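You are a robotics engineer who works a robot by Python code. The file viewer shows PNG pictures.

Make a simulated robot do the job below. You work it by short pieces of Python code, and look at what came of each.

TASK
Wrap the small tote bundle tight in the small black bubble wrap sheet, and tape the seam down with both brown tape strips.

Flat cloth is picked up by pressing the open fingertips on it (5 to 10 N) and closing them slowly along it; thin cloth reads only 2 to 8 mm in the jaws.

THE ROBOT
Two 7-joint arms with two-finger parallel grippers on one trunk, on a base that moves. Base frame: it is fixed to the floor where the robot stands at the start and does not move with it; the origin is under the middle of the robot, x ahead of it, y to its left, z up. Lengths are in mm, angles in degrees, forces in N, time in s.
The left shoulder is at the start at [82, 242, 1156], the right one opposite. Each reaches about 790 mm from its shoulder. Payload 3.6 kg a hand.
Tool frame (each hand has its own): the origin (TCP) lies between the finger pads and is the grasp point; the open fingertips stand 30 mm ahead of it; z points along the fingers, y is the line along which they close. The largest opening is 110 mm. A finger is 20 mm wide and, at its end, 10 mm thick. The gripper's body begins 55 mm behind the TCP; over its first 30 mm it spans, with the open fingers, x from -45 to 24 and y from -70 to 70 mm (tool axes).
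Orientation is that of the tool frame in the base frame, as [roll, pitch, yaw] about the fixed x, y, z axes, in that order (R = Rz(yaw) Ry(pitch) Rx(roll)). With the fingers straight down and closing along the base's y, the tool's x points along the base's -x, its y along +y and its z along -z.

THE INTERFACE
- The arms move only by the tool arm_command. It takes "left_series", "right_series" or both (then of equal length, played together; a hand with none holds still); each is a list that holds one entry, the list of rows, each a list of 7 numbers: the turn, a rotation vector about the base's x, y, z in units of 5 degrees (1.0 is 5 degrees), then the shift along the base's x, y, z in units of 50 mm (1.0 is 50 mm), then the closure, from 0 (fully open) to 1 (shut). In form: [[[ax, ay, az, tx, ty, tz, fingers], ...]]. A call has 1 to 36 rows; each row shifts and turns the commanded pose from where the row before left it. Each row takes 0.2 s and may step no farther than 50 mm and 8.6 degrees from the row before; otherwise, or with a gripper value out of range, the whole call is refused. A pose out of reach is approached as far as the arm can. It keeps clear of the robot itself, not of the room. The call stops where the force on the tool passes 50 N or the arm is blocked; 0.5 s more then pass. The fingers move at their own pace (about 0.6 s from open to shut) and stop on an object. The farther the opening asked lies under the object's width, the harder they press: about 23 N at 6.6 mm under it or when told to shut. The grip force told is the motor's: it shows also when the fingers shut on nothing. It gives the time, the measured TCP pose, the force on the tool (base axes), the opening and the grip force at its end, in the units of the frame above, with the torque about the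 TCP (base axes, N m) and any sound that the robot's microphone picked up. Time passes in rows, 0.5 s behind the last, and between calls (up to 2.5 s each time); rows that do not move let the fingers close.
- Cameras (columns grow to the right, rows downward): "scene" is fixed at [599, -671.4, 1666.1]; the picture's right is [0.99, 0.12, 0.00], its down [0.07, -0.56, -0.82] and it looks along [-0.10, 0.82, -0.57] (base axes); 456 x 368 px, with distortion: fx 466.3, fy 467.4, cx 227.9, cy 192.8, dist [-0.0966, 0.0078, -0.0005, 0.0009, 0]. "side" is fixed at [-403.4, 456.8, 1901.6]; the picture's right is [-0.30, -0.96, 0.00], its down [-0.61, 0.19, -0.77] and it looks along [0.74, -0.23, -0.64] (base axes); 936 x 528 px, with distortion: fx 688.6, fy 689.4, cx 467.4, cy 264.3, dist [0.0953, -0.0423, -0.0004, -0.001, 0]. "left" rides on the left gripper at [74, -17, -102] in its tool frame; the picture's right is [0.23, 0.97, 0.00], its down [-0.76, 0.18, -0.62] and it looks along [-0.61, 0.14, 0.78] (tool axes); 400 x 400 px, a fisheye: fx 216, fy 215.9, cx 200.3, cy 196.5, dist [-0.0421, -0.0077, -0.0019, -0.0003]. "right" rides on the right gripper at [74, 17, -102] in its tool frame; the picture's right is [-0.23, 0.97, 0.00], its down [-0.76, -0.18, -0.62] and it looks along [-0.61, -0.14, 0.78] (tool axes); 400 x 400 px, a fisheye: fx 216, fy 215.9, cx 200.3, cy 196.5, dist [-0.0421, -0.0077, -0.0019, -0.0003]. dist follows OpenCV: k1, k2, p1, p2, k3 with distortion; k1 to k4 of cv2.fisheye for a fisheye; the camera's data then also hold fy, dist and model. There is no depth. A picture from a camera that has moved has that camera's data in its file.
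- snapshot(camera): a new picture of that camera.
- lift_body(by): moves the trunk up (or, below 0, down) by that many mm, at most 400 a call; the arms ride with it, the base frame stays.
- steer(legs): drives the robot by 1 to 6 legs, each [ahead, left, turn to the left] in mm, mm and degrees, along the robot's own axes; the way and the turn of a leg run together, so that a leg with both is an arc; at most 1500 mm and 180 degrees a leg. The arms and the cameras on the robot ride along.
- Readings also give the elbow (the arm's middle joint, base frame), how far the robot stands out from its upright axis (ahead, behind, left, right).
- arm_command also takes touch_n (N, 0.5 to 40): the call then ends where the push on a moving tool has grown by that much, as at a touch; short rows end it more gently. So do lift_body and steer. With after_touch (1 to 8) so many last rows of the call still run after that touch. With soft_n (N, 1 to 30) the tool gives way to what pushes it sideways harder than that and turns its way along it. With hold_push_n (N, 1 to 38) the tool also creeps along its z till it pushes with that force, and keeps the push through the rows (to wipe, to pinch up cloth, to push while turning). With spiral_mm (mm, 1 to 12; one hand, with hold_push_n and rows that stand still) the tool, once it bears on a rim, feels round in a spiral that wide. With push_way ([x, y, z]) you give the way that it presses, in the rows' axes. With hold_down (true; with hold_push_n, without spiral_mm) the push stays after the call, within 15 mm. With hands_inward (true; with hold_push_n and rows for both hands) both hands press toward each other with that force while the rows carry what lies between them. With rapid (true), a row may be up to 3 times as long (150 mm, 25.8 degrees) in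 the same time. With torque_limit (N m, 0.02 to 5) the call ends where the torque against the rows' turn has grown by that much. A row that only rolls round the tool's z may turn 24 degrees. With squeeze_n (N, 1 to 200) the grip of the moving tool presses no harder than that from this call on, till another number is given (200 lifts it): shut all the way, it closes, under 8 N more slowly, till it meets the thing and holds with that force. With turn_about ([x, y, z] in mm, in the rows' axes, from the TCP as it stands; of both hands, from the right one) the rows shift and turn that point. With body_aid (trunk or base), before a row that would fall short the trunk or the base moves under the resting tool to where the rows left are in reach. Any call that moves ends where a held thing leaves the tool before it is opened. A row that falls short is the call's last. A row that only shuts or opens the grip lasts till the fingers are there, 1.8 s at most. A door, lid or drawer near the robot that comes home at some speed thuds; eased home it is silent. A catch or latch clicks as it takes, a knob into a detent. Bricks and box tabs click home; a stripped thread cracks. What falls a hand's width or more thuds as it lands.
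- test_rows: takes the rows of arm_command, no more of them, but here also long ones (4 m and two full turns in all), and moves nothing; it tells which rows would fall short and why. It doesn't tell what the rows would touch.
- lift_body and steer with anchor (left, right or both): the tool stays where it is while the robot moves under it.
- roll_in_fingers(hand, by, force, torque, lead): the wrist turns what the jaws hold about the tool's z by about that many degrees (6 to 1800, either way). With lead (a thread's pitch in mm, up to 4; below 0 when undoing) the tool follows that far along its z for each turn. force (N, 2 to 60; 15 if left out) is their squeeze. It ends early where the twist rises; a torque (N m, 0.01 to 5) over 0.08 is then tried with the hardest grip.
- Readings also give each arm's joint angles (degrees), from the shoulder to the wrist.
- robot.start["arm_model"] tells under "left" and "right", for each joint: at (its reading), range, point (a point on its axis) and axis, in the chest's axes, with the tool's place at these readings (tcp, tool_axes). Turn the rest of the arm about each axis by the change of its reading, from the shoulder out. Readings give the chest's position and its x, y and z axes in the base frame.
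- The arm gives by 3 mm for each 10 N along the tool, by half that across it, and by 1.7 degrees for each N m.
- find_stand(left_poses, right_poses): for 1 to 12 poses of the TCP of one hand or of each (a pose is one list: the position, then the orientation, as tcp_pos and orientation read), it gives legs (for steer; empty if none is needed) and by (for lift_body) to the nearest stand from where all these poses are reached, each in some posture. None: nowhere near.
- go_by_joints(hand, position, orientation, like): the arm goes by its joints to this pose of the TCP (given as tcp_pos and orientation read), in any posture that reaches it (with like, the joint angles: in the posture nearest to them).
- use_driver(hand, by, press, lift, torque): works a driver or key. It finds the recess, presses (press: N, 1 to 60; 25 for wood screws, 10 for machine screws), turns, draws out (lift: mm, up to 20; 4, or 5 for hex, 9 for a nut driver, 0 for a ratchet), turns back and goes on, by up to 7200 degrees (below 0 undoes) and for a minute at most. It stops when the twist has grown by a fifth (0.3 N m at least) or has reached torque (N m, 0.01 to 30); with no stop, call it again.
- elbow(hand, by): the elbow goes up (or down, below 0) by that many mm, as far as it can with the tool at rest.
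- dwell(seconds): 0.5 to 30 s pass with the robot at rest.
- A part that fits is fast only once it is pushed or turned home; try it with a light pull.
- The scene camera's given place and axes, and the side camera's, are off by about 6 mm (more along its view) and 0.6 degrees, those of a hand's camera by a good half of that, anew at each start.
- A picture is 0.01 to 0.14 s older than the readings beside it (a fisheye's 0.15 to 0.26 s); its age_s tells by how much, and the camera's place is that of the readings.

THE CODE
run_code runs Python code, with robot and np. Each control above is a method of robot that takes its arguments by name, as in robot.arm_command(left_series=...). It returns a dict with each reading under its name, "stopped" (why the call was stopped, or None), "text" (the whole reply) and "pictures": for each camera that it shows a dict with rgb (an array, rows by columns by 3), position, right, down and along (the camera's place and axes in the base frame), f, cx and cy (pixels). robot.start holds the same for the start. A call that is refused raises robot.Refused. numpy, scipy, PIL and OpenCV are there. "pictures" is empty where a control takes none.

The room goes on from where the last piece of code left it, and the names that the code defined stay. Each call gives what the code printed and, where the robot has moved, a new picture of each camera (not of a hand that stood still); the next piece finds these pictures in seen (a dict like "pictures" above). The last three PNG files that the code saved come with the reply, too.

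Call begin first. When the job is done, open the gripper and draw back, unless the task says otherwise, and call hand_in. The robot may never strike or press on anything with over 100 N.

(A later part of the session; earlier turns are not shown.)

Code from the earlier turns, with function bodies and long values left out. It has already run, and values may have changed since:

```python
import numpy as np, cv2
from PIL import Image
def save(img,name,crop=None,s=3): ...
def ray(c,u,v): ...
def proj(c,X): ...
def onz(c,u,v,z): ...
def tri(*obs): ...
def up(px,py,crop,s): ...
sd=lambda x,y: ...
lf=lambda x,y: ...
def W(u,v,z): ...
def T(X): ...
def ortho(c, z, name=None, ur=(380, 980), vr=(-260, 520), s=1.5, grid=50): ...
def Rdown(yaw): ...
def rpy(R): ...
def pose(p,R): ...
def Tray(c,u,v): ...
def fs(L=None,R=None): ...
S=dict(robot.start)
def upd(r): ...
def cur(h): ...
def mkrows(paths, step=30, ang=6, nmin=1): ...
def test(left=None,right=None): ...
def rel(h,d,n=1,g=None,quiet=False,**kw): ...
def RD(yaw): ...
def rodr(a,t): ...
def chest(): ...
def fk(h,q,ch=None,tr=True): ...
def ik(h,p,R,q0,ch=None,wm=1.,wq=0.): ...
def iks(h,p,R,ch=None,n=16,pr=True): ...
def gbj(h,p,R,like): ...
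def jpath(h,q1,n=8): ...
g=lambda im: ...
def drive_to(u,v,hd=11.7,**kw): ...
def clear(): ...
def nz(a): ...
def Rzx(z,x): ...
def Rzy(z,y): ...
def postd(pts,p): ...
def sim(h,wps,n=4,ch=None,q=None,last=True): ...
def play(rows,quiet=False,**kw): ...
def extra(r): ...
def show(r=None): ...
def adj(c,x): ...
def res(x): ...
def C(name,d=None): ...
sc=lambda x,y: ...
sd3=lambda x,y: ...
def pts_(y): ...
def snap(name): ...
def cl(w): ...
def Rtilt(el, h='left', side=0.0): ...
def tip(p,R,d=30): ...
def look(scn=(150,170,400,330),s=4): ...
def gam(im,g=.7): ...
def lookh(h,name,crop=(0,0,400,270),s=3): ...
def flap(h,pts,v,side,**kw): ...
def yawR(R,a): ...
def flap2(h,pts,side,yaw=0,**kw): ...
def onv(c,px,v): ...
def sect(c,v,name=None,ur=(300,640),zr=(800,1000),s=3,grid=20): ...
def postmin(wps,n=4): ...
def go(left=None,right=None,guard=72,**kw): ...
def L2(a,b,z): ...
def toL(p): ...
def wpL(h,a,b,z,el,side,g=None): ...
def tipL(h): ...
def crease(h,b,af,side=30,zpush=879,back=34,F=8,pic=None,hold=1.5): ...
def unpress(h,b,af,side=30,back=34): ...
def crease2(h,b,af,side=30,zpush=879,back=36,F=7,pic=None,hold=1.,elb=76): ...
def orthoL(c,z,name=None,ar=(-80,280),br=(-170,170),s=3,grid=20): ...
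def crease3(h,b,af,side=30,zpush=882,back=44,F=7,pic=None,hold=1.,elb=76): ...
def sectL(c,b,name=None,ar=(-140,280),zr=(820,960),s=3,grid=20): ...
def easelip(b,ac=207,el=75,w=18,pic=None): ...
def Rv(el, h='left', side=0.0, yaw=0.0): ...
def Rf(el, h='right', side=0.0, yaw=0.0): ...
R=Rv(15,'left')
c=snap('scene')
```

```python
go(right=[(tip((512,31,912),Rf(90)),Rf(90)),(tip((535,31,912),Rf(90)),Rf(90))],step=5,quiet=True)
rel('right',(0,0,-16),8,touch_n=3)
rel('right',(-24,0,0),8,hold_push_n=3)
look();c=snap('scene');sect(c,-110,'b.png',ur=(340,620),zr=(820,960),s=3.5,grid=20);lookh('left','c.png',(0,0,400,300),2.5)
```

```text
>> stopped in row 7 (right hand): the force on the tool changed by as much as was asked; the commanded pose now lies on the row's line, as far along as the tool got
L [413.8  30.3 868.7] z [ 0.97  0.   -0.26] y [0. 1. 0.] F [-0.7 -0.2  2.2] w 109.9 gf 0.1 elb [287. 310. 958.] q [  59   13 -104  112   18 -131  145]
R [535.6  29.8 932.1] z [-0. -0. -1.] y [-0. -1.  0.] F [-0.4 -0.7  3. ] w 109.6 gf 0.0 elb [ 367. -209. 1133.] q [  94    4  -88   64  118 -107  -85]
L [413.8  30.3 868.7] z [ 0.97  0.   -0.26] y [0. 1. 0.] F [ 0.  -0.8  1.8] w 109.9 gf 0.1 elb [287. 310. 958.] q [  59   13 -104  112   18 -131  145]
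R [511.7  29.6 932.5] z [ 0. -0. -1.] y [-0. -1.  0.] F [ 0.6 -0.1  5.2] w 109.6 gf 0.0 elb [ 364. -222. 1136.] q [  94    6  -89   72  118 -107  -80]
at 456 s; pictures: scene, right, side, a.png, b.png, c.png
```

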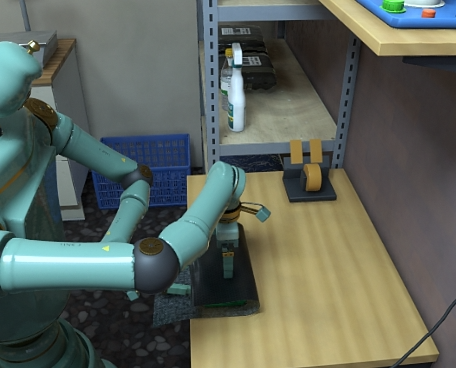

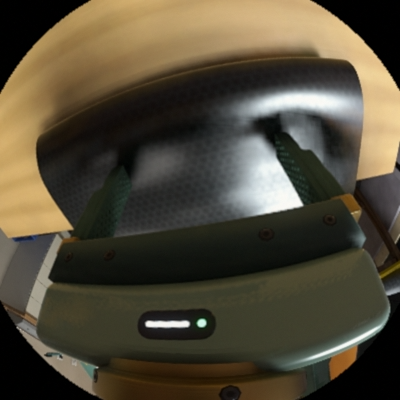

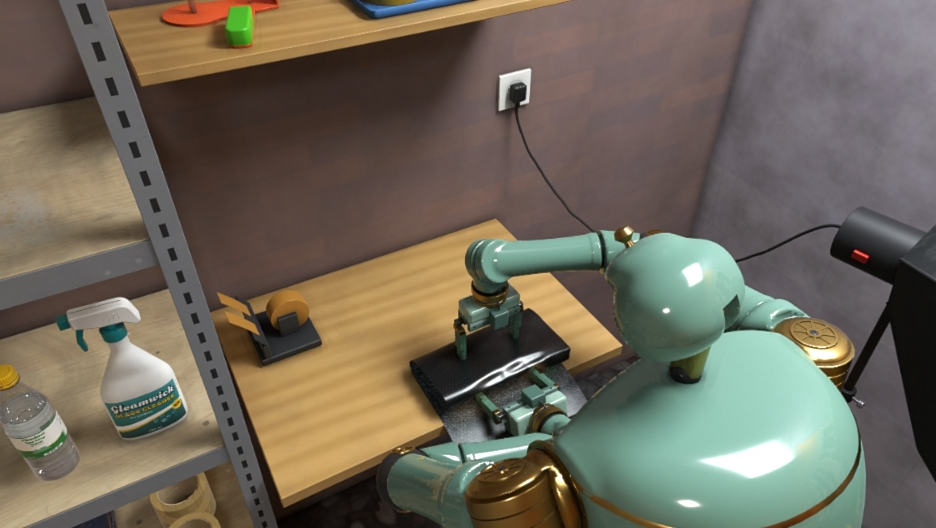

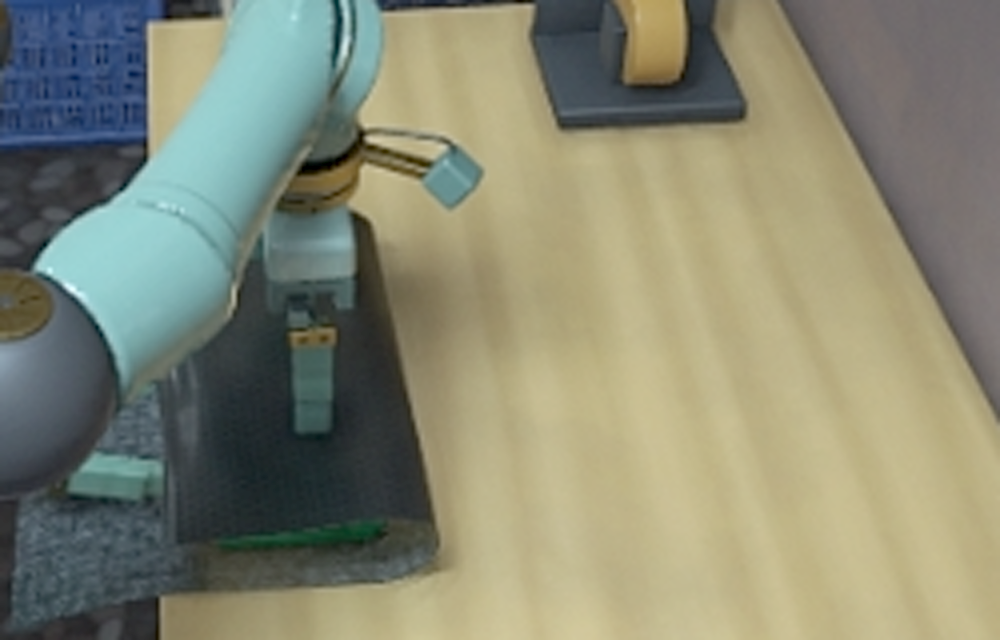

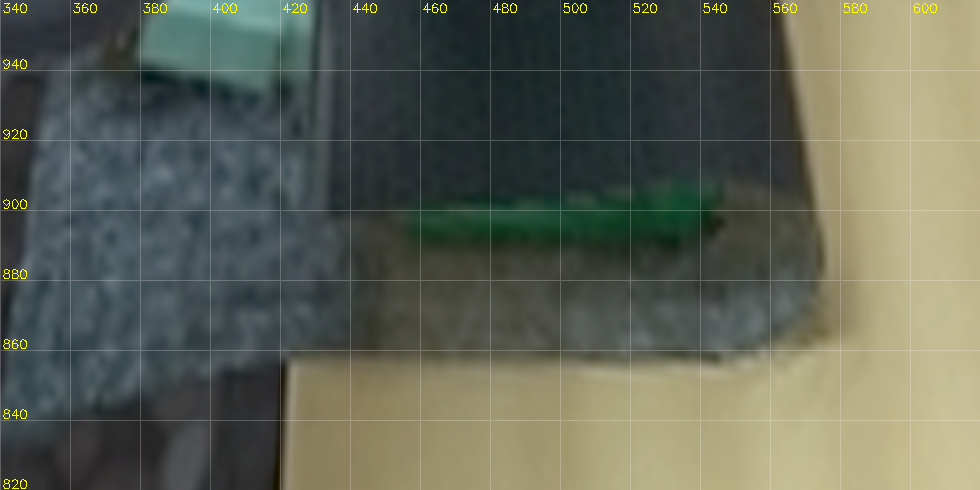

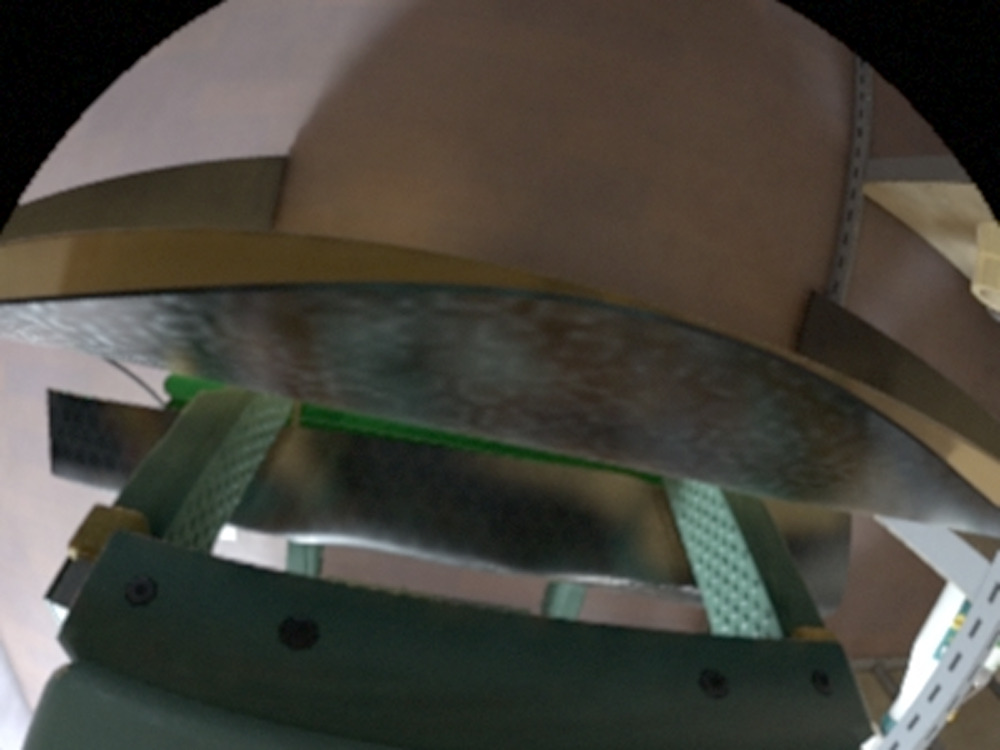

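```python
def mf(h):
    r=upd(robot.dwell(seconds=.5));return T(r[h+'_mean force']).round(2) if h+'_mean force' in r else T(r[h+'_force']).round(2)
for k in range(3):
    rel('right',(-8,0,0),4,hold_push_n=4,quiet=True)
    r=upd(robot.dwell(seconds=.5));print(T(S['right_tcp_pos']).round(1),'R',T(r['right_mean force']).round(2),'L',T(r['left_mean force']).round(2))
look();c=snap('scene');sect(c,-110,'b.png',ur=(340,620),zr=(820,960),s=3.5,grid=20);lookh('right','c.png',(0,0,400,300),2.5)
```

```text
[503.3  27.3 932.5] R [1.2 0.1 4.1] L [-0.1  0.3  1.5]
[496.2  28.2 932.8] R [ 1.2 -0.4  4.1] L [-0.  -0.3  1.4]
[487.3  29.4 932.1] R [1.8 0.3 3.8] L [-0.2  0.3  0.9]
at 461 s; pictures: scene, right, side, a.png, b.png, c.png
```

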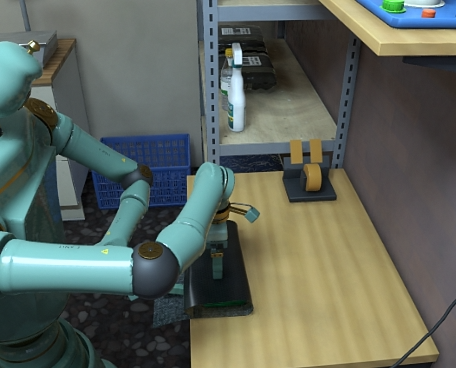

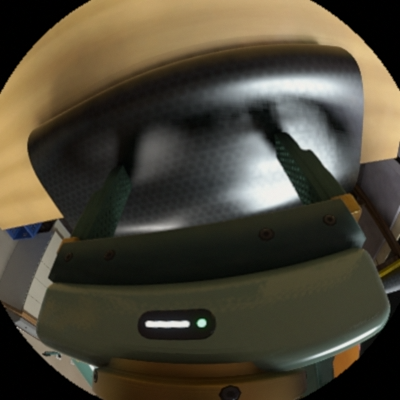

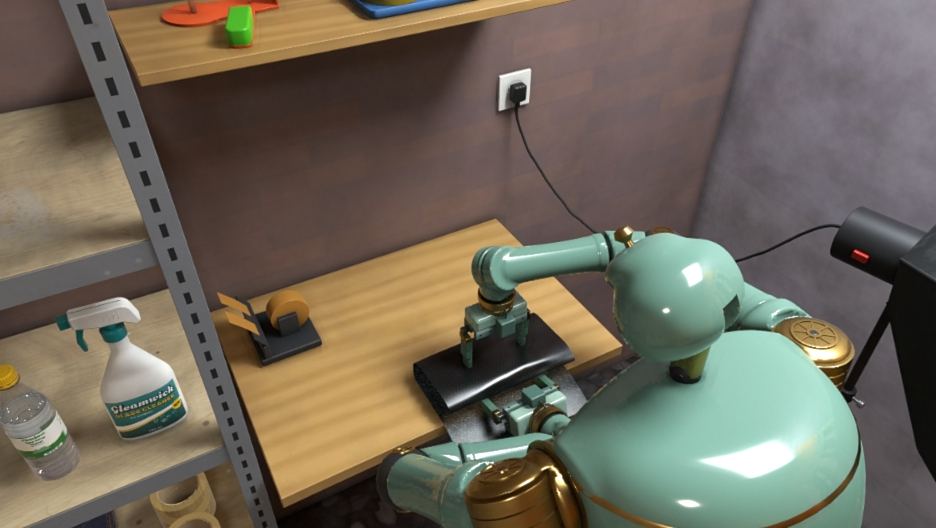

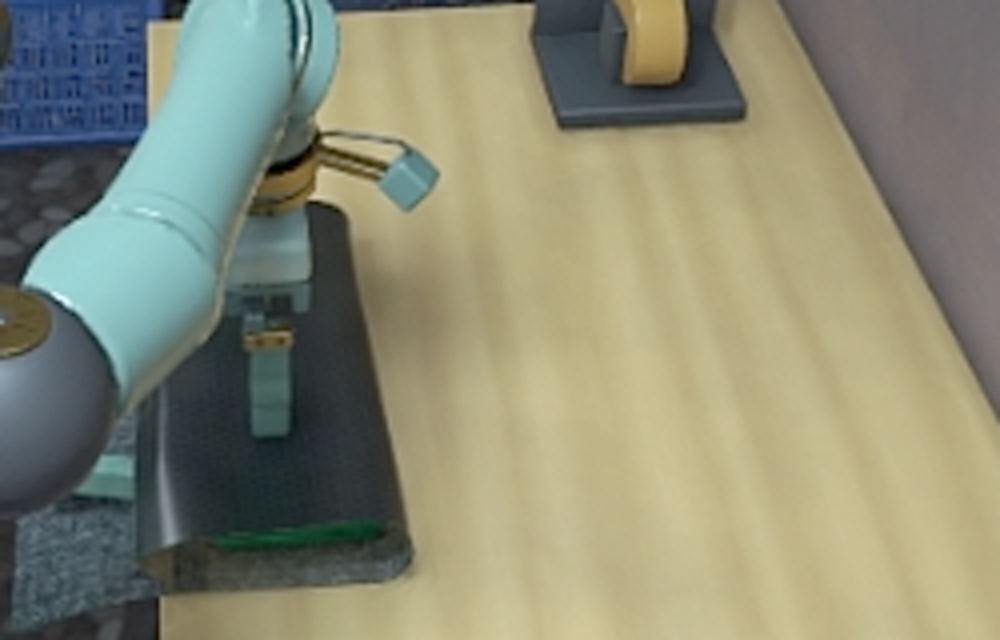

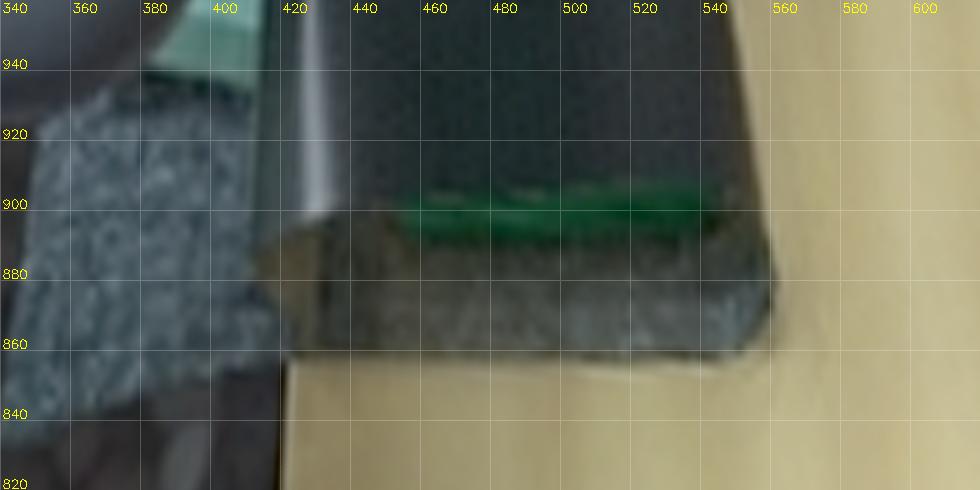

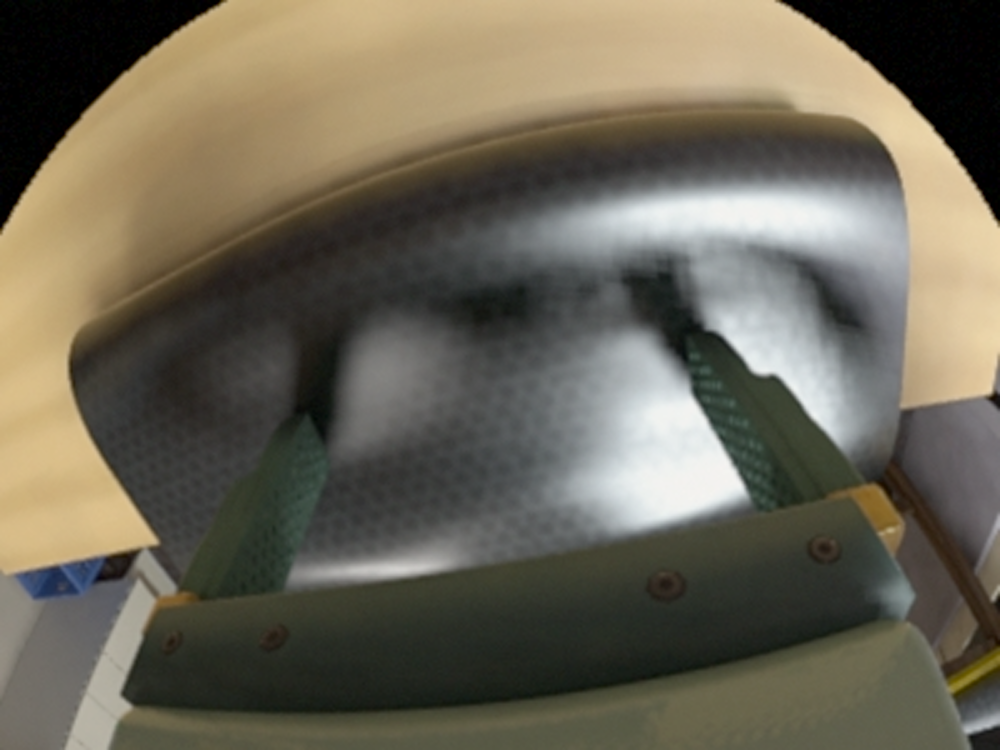

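```python
for k in range(2):
    rel('right',(-5,0,0),4,hold_push_n=5,quiet=True)
    r=upd(robot.dwell(seconds=1));print(T(S['right_tcp_pos']).round(1),'R',T(r['right_mean force']).round(2),'L',T(r['left_mean force']).round(2))
look();c=snap('scene');sect(c,-110,'b.png',ur=(340,620),zr=(820,960),s=3.5,grid=20);lookh('left','c.png',(0,0,400,300),2.5)
```

```text
[482.4  28.8 932.6] R [2.4 1.4 5.4] L [-1.5 -0.5  1.1]
[476.9  30.1 933.7] R [2.4 0.9 5.8] L [-2.1 -0.6  0.5]
at 465 s; pictures: scene, right, side, a.png, b.png, c.png
```

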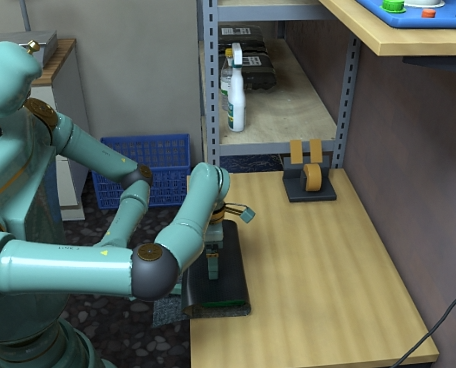

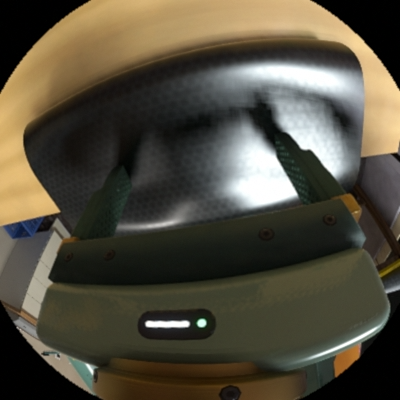

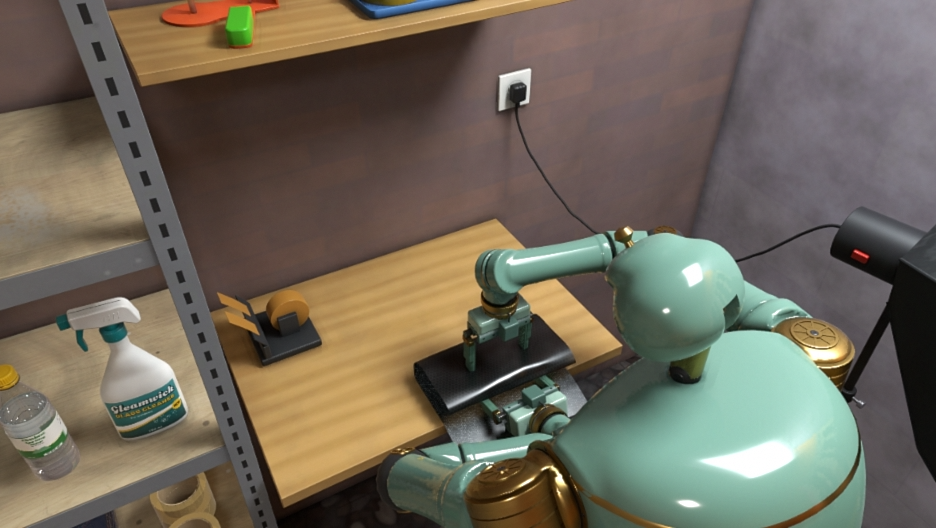

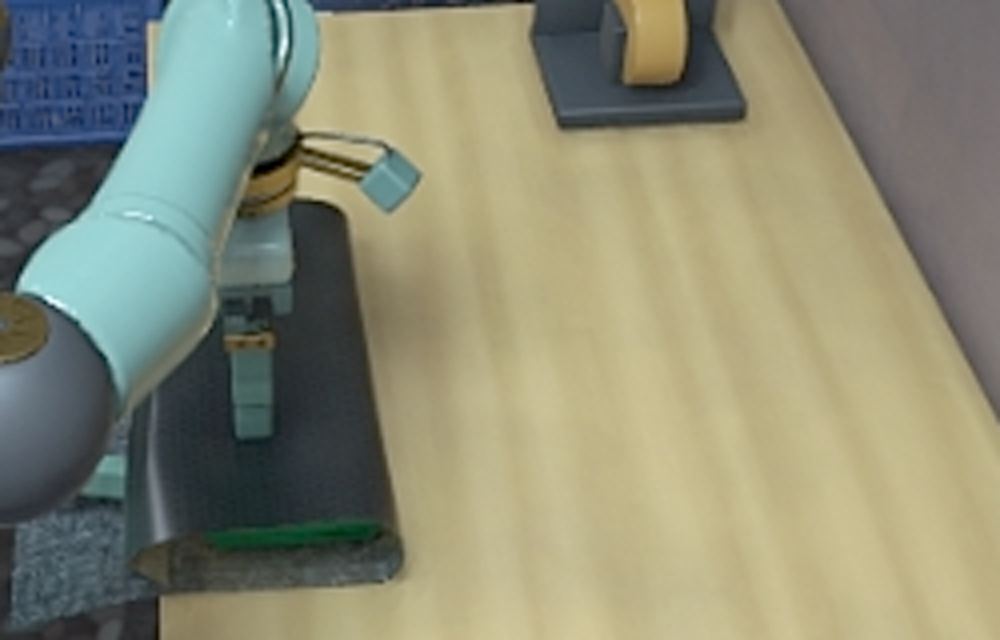

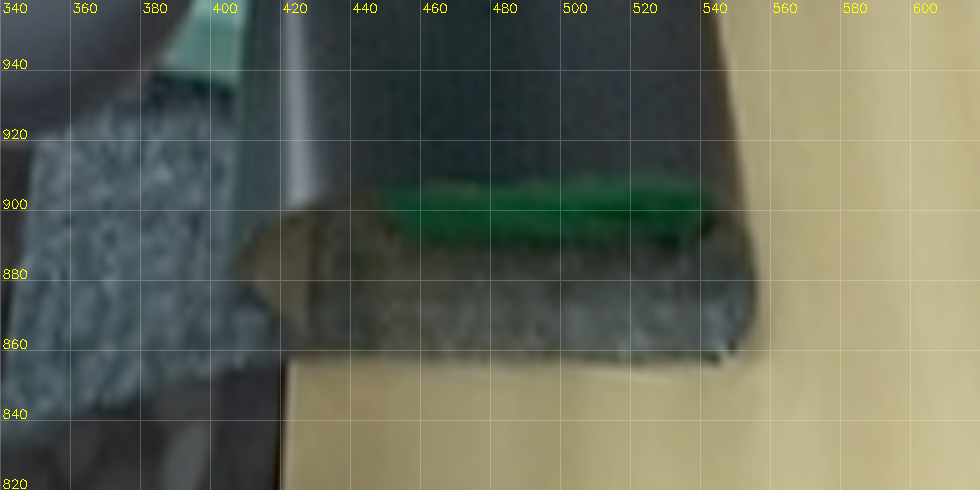

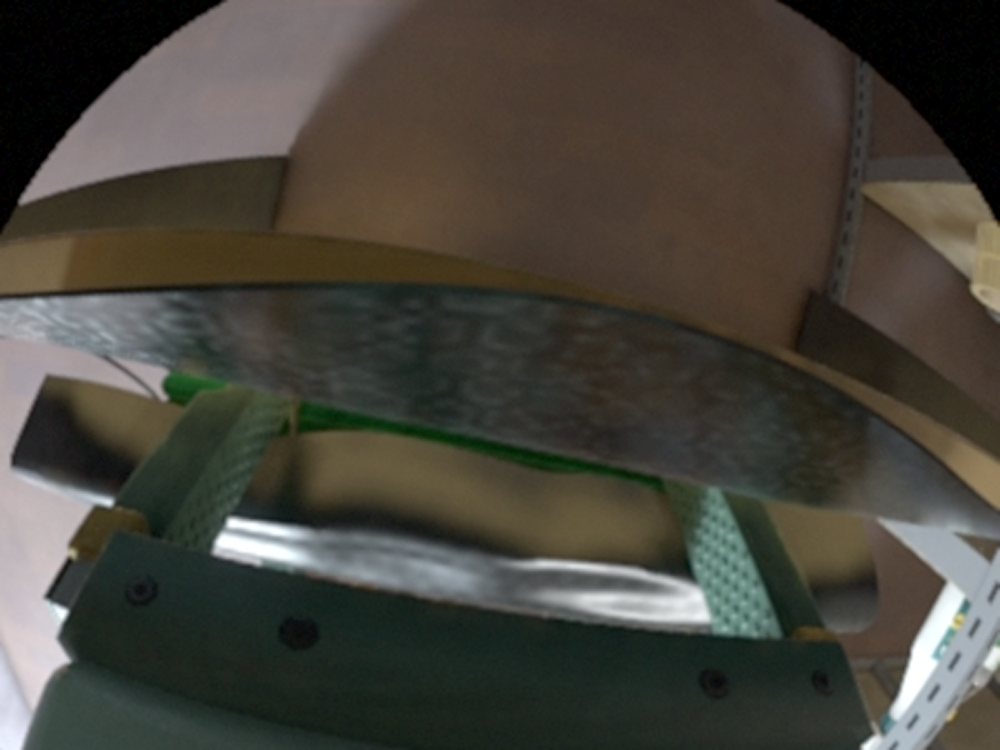

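```python
def Fm(t=1):
    r=upd(robot.dwell(seconds=t));print('Ltip',T(cur('left')[0]+30*cur('left')[1][:,2]).round(1),'F',T(r['left_mean force']).round(2),'| Rtip',T(cur('right')[0]+30*cur('right')[1][:,2]).round(1),'F',T(r['right_mean force']).round(2))
go(right=[(tip((480,31,909),Rf(90)),Rf(90)),(tip((520,31,909),Rf(90)),Rf(90))],step=5,quiet=True)
Fm()
look();c=snap('scene');sect(c,-110,'b.png',ur=(340,620),zr=(820,960),s=3.5,grid=20);lookh('right','c.png',(0,0,400,300),2.5)
```

```text
Ltip [442.5  32.3 862.8] F [-0.2 -0.   1.4] | Rtip [520.5  30.3 905.3] F [0.  0.1 0.1]
at 468 s; pictures: scene, right, side, a.png, b.png, c.png
```

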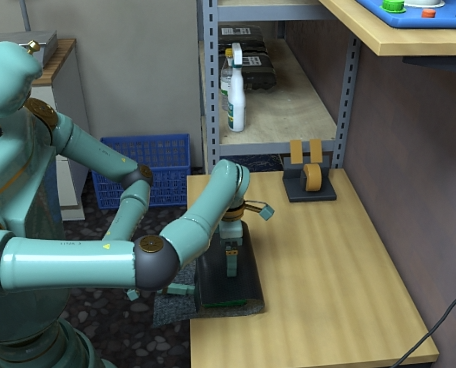

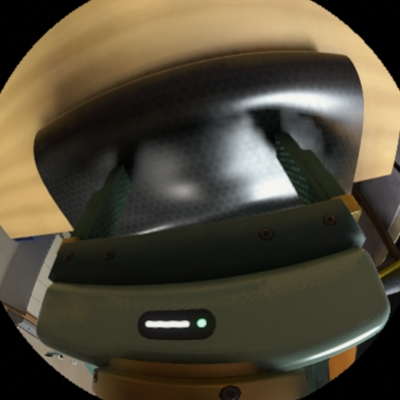

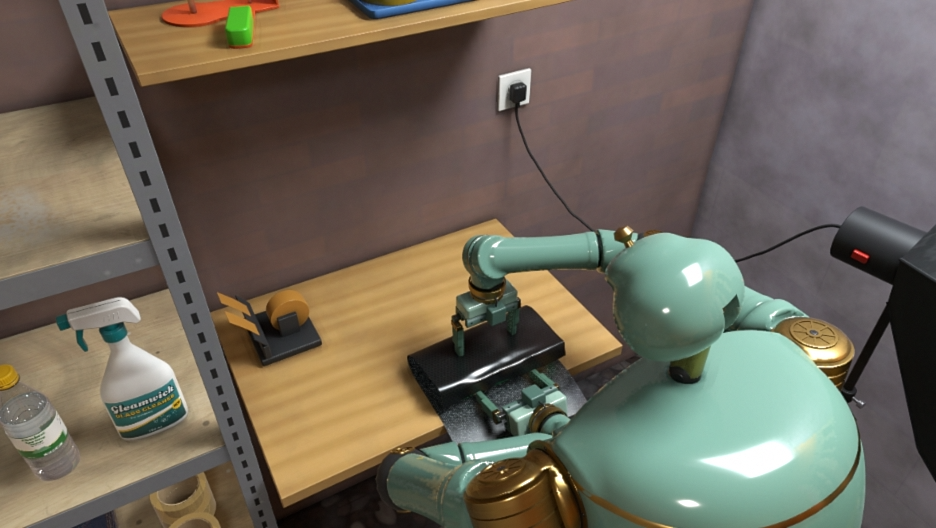

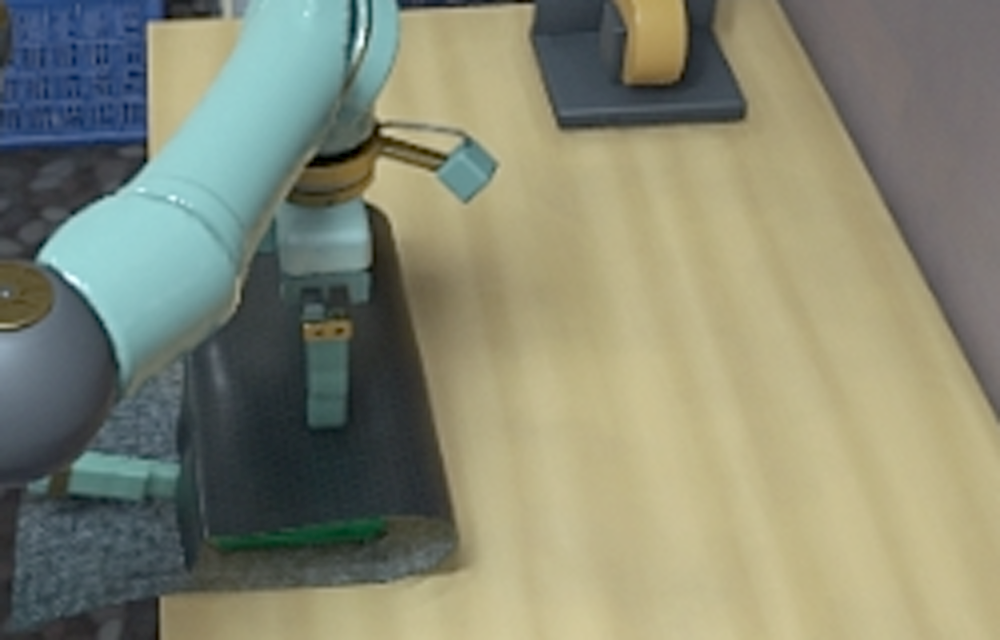

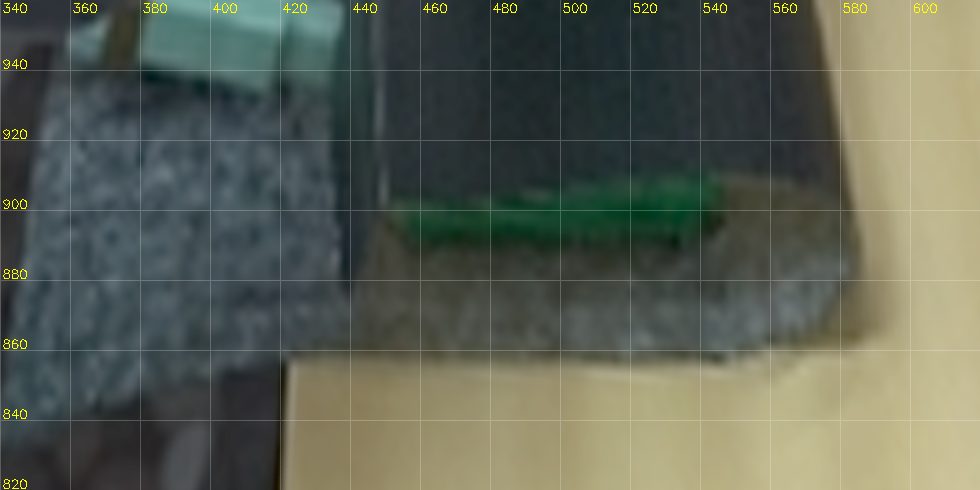

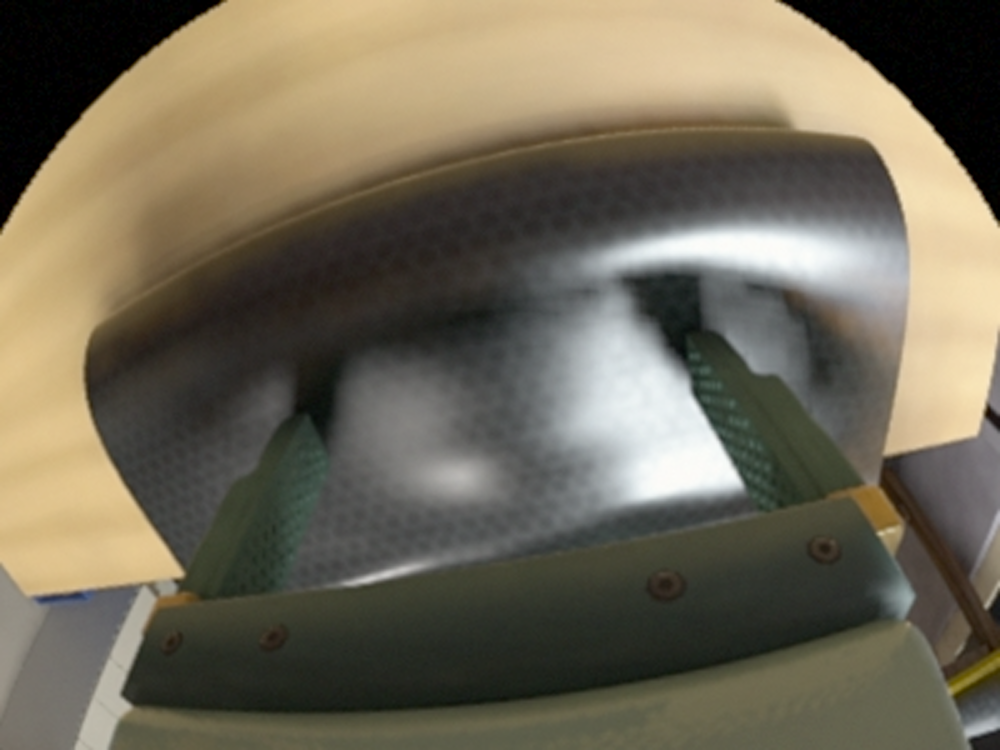

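```python
go(right=[(tip((522,31,918),Rf(90)),Rf(90)),(tip((566,31,918),Rf(90)),Rf(90))],step=6,quiet=True)
go(right=[(tip((566,31,900),Rf(90)),Rf(90)),(tip((558,31,902),Rf(90)),Rf(90)),(tip((545,31,904),Rf(90)),Rf(90))],step=3,quiet=True)
Fm()
look();c=snap('scene');sect(c,-110,'b.png',ur=(340,620),zr=(820,960),s=3.5,grid=20);lookh('right','c.png',(0,0,400,300),2.5)
```

```text
Ltip [442.5  32.3 862.7] F [-0.3 -0.4  1.4] | Rtip [545.   32.2 907.1] F [ 0.1 -0.1 -0. ]
at 475 s; pictures: scene, right, side, a.png, b.png, c.png
```

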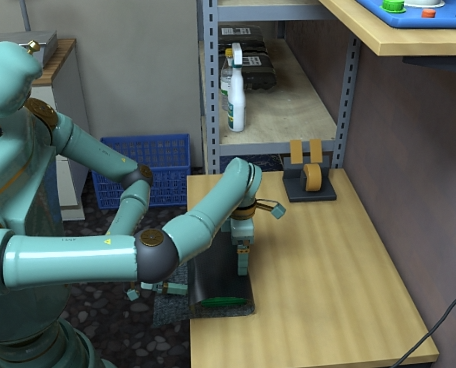

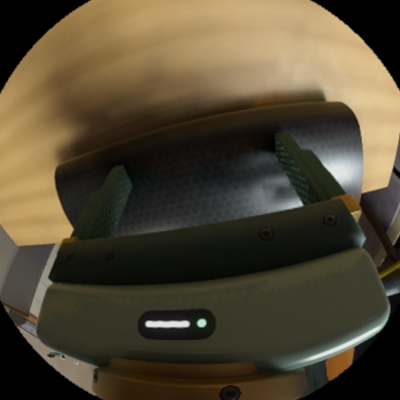

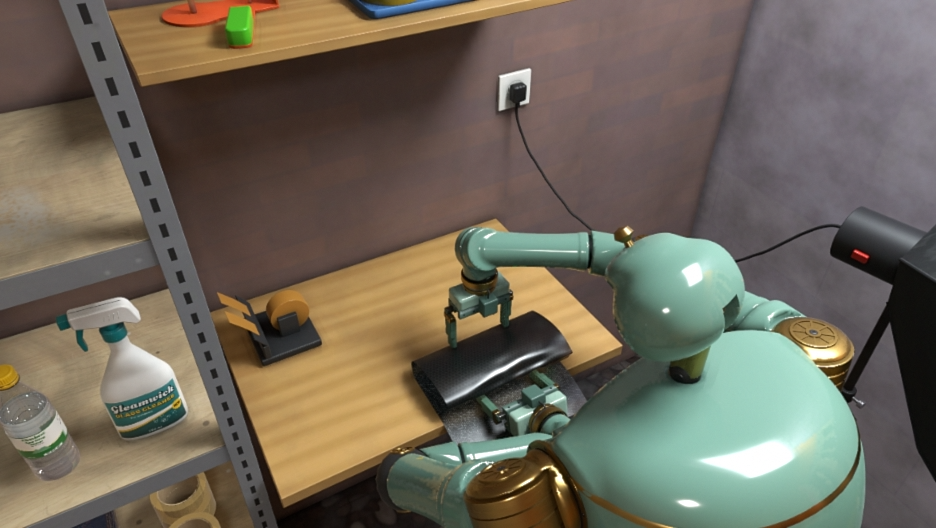

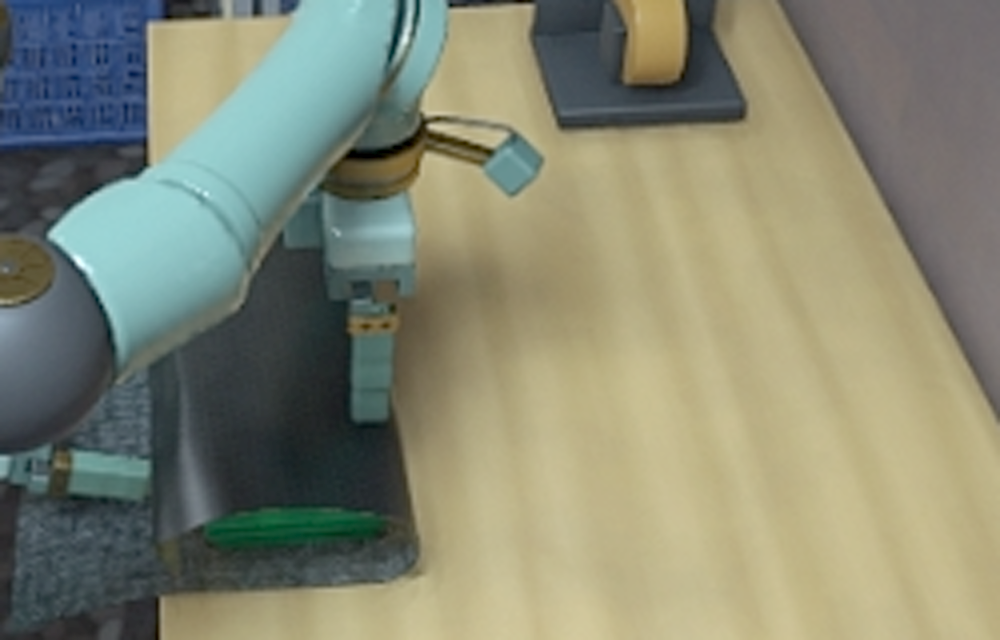

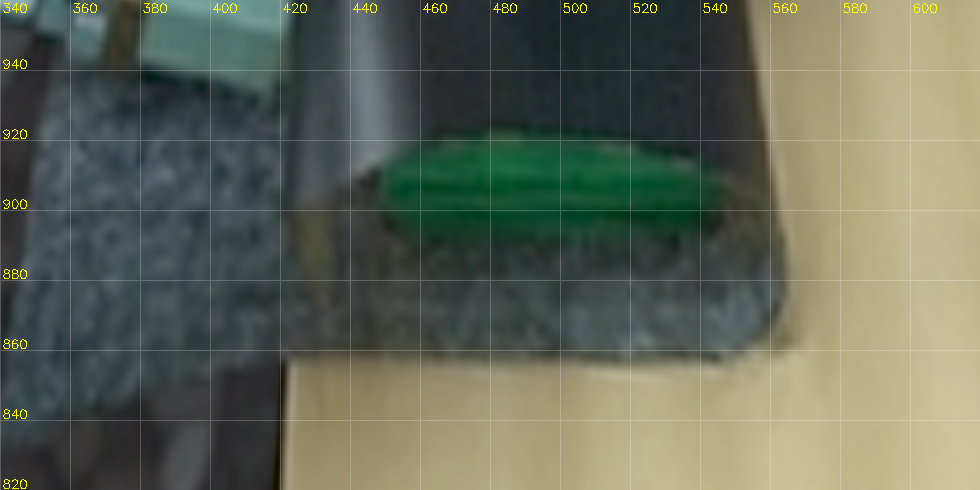

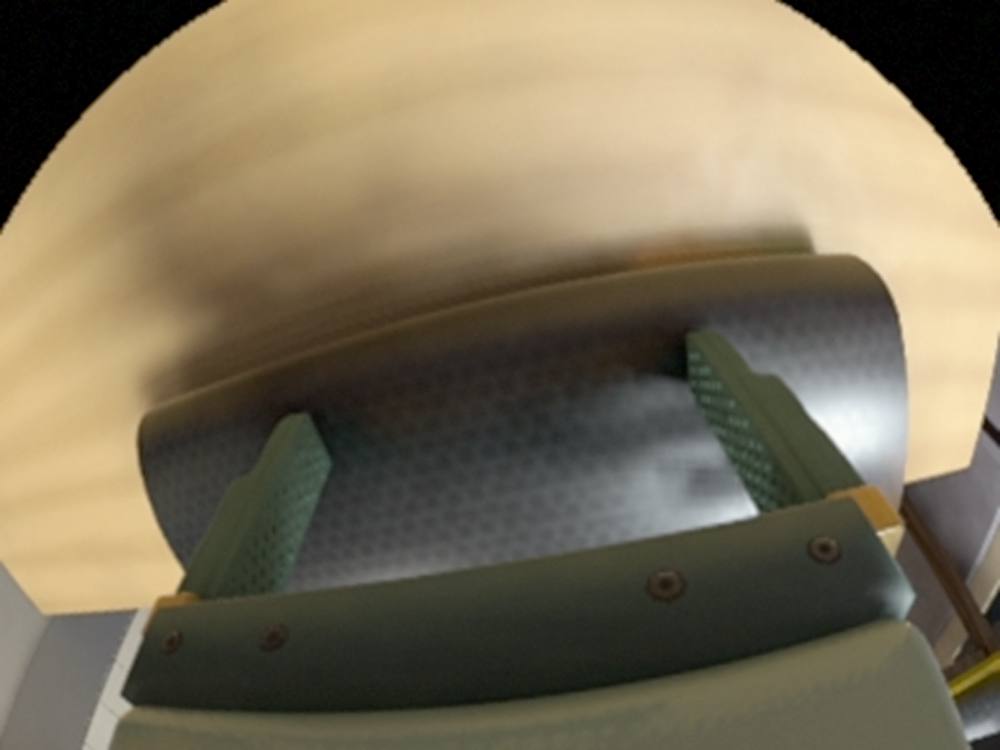

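```python
go(right=(tip((538,31,906),Rf(90)),Rf(90)),step=3,quiet=True)
rel('right',(0,0,-8),4,touch_n=3,quiet=True);Fm(.5)
for k in range(6):
    rel('right',(-5,0,0),3,hold_push_n=5,quiet=True);Fm(1)
    if T(S['left_mean force'])[0]<-1.3: break
look();c=snap('scene');sect(c,-110,'b.png',ur=(340,620),zr=(820,960),s=3.5,grid=20);lookh('right','c.png',(0,0,400,300),2.5)
```

```text
>> stopped in row 4 (right hand): the force on the tool changed by as much as was asked; the commanded pose now lies on the row's line, as far along as the tool got
Ltip [442.5  32.3 862.9] F [0.1 0.1 1.2] | Rtip [539.   30.9 902.7] F [-0.1  0.4  1.9]
Ltip [442.4  32.2 862.9] F [-0.  -0.2  1.2] | Rtip [534.8  29.7 903.9] F [1.5 0.2 5.8]
Ltip [442.2  32.3 862.8] F [-0.7 -0.   1. ] | Rtip [528.8  30.8 902.5] F [1.6 0.8 3.8]
Ltip [441.3  31.4 862.3] F [-1.7 -0.   0.9] | Rtip [524.7  31.  902.9] F [2.8 0.4 5.5]
at 484 s; pictures: scene, right, side, a.png, b.png, c.png
```

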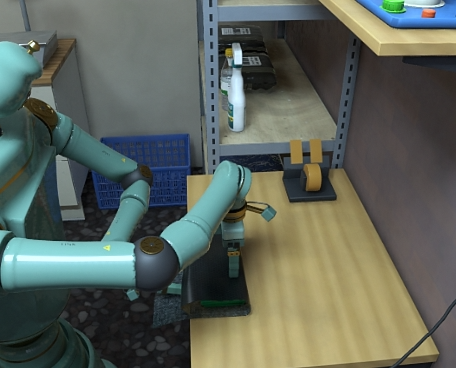

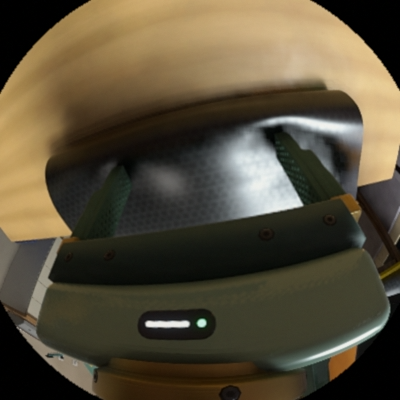

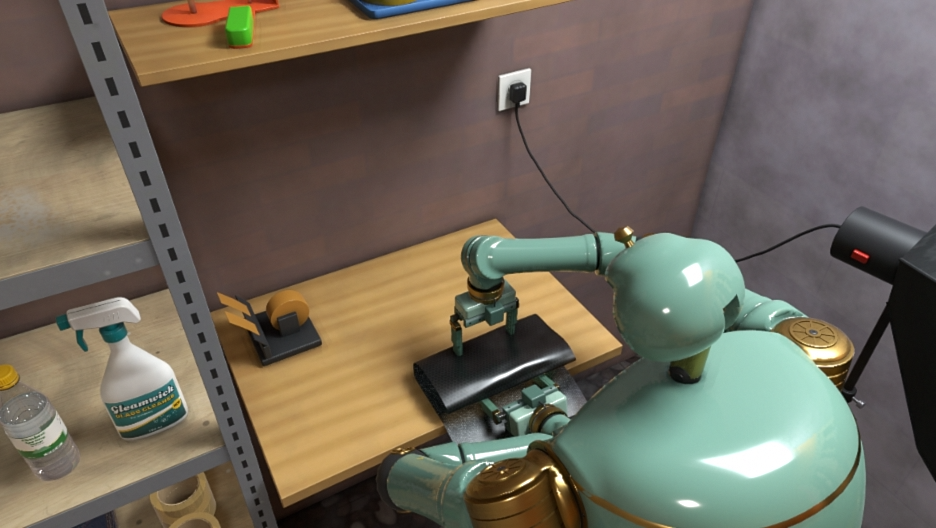

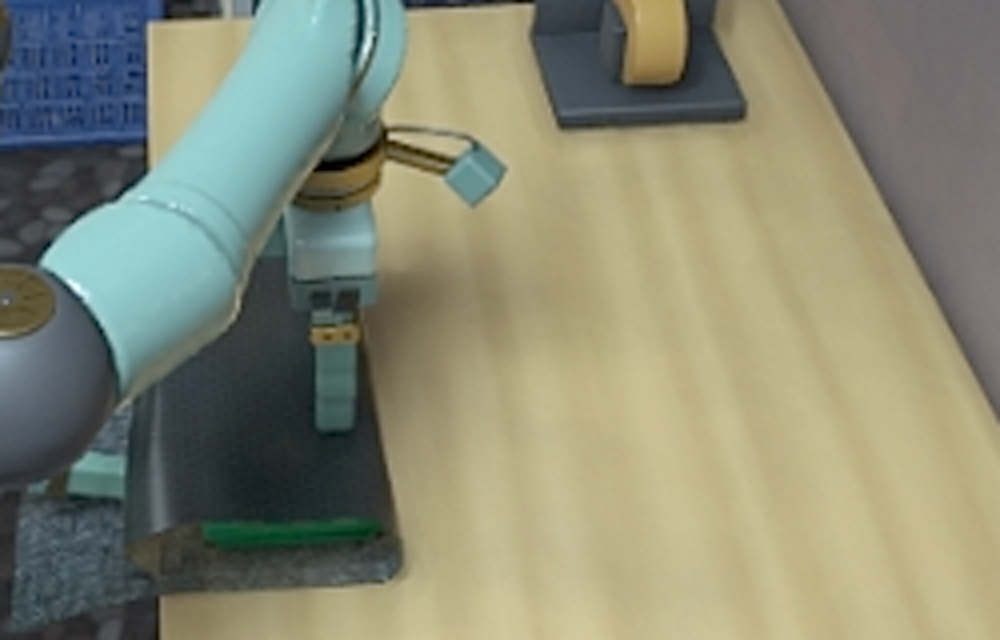

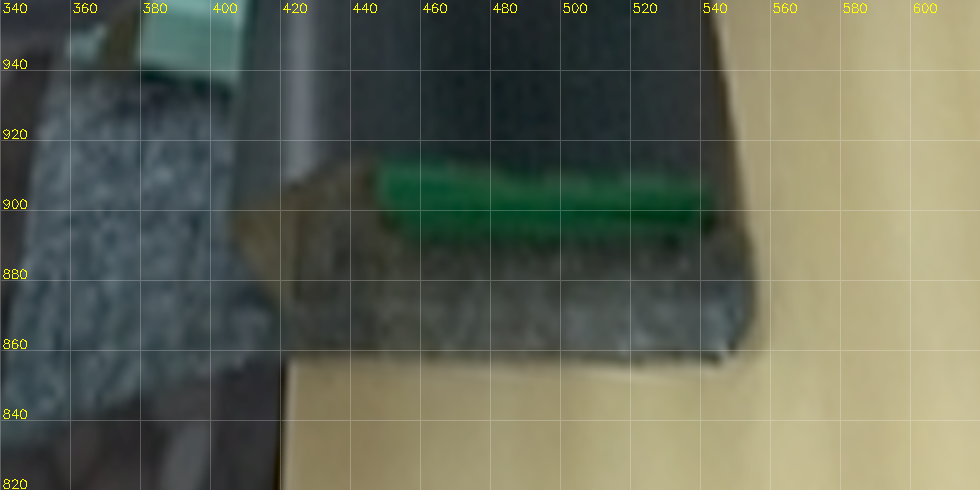

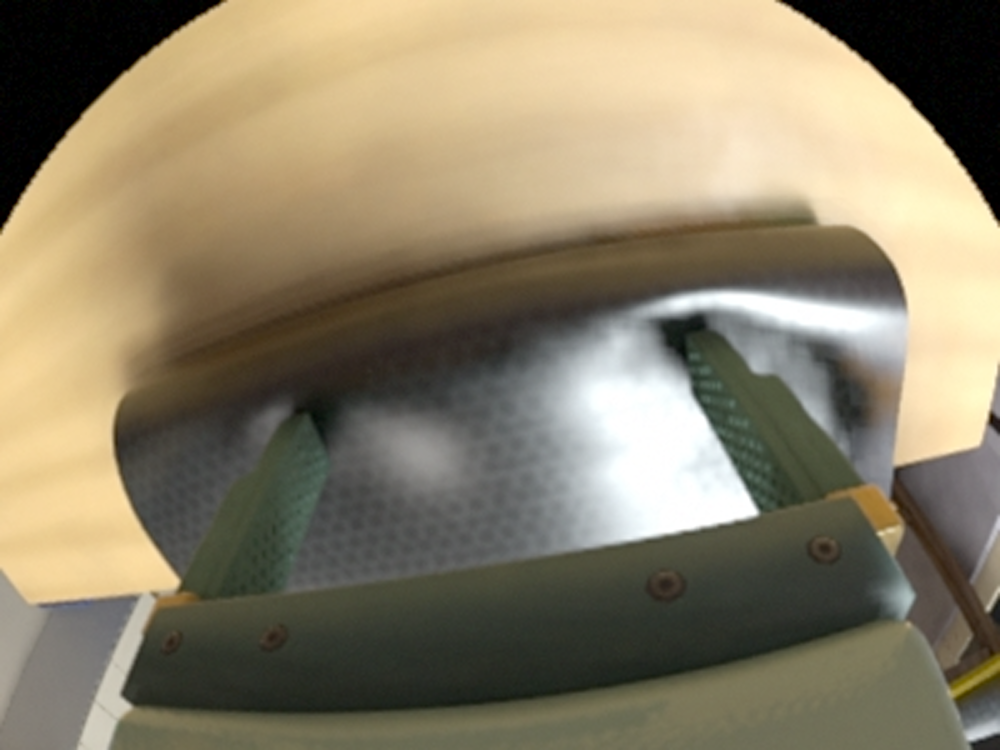

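```python
R=Rv(15,'left')
go(left=[(tip((438,31,866),R),R),(tip((400,31,864),R),R),(tip((372,31,866),R),R)],step=5,quiet=True)
Fm(.5)
c0=snap('scene');A=sect(c0,-110,None,ur=(300,600),zr=(800,940),s=3.3,grid=20)
rel('right',(-12,0,0),6,hold_push_n=4,quiet=True);Fm(1)
c=snap('scene');B=sect(c,-110,None,ur=(300,600),zr=(800,940),s=3.3,grid=20)
Image.fromarray(np.vstack([A,B])).save('b.png');look();lookh('left','c.png',(0,0,400,300),2.5)
```

```text
>> left hand out of reach, approached as far as the arm can: row 8 (row 8: the arm would meet the robot's body; short by 4.0 mm and 0.0 degrees)
Ltip [410.2  30.6 864.8] F [-0.1  0.3  0.1] | Rtip [524.4  31.  902.8] F [1.7 0.  6. ]
Ltip [410.3  30.6 864.8] F [ 0.1 -0.2 -0. ] | Rtip [512.4  30.3 901.8] F [1.1 0.1 3.8]
at 489 s; pictures: scene, right, left, side, b.png, a.png, c.png
```

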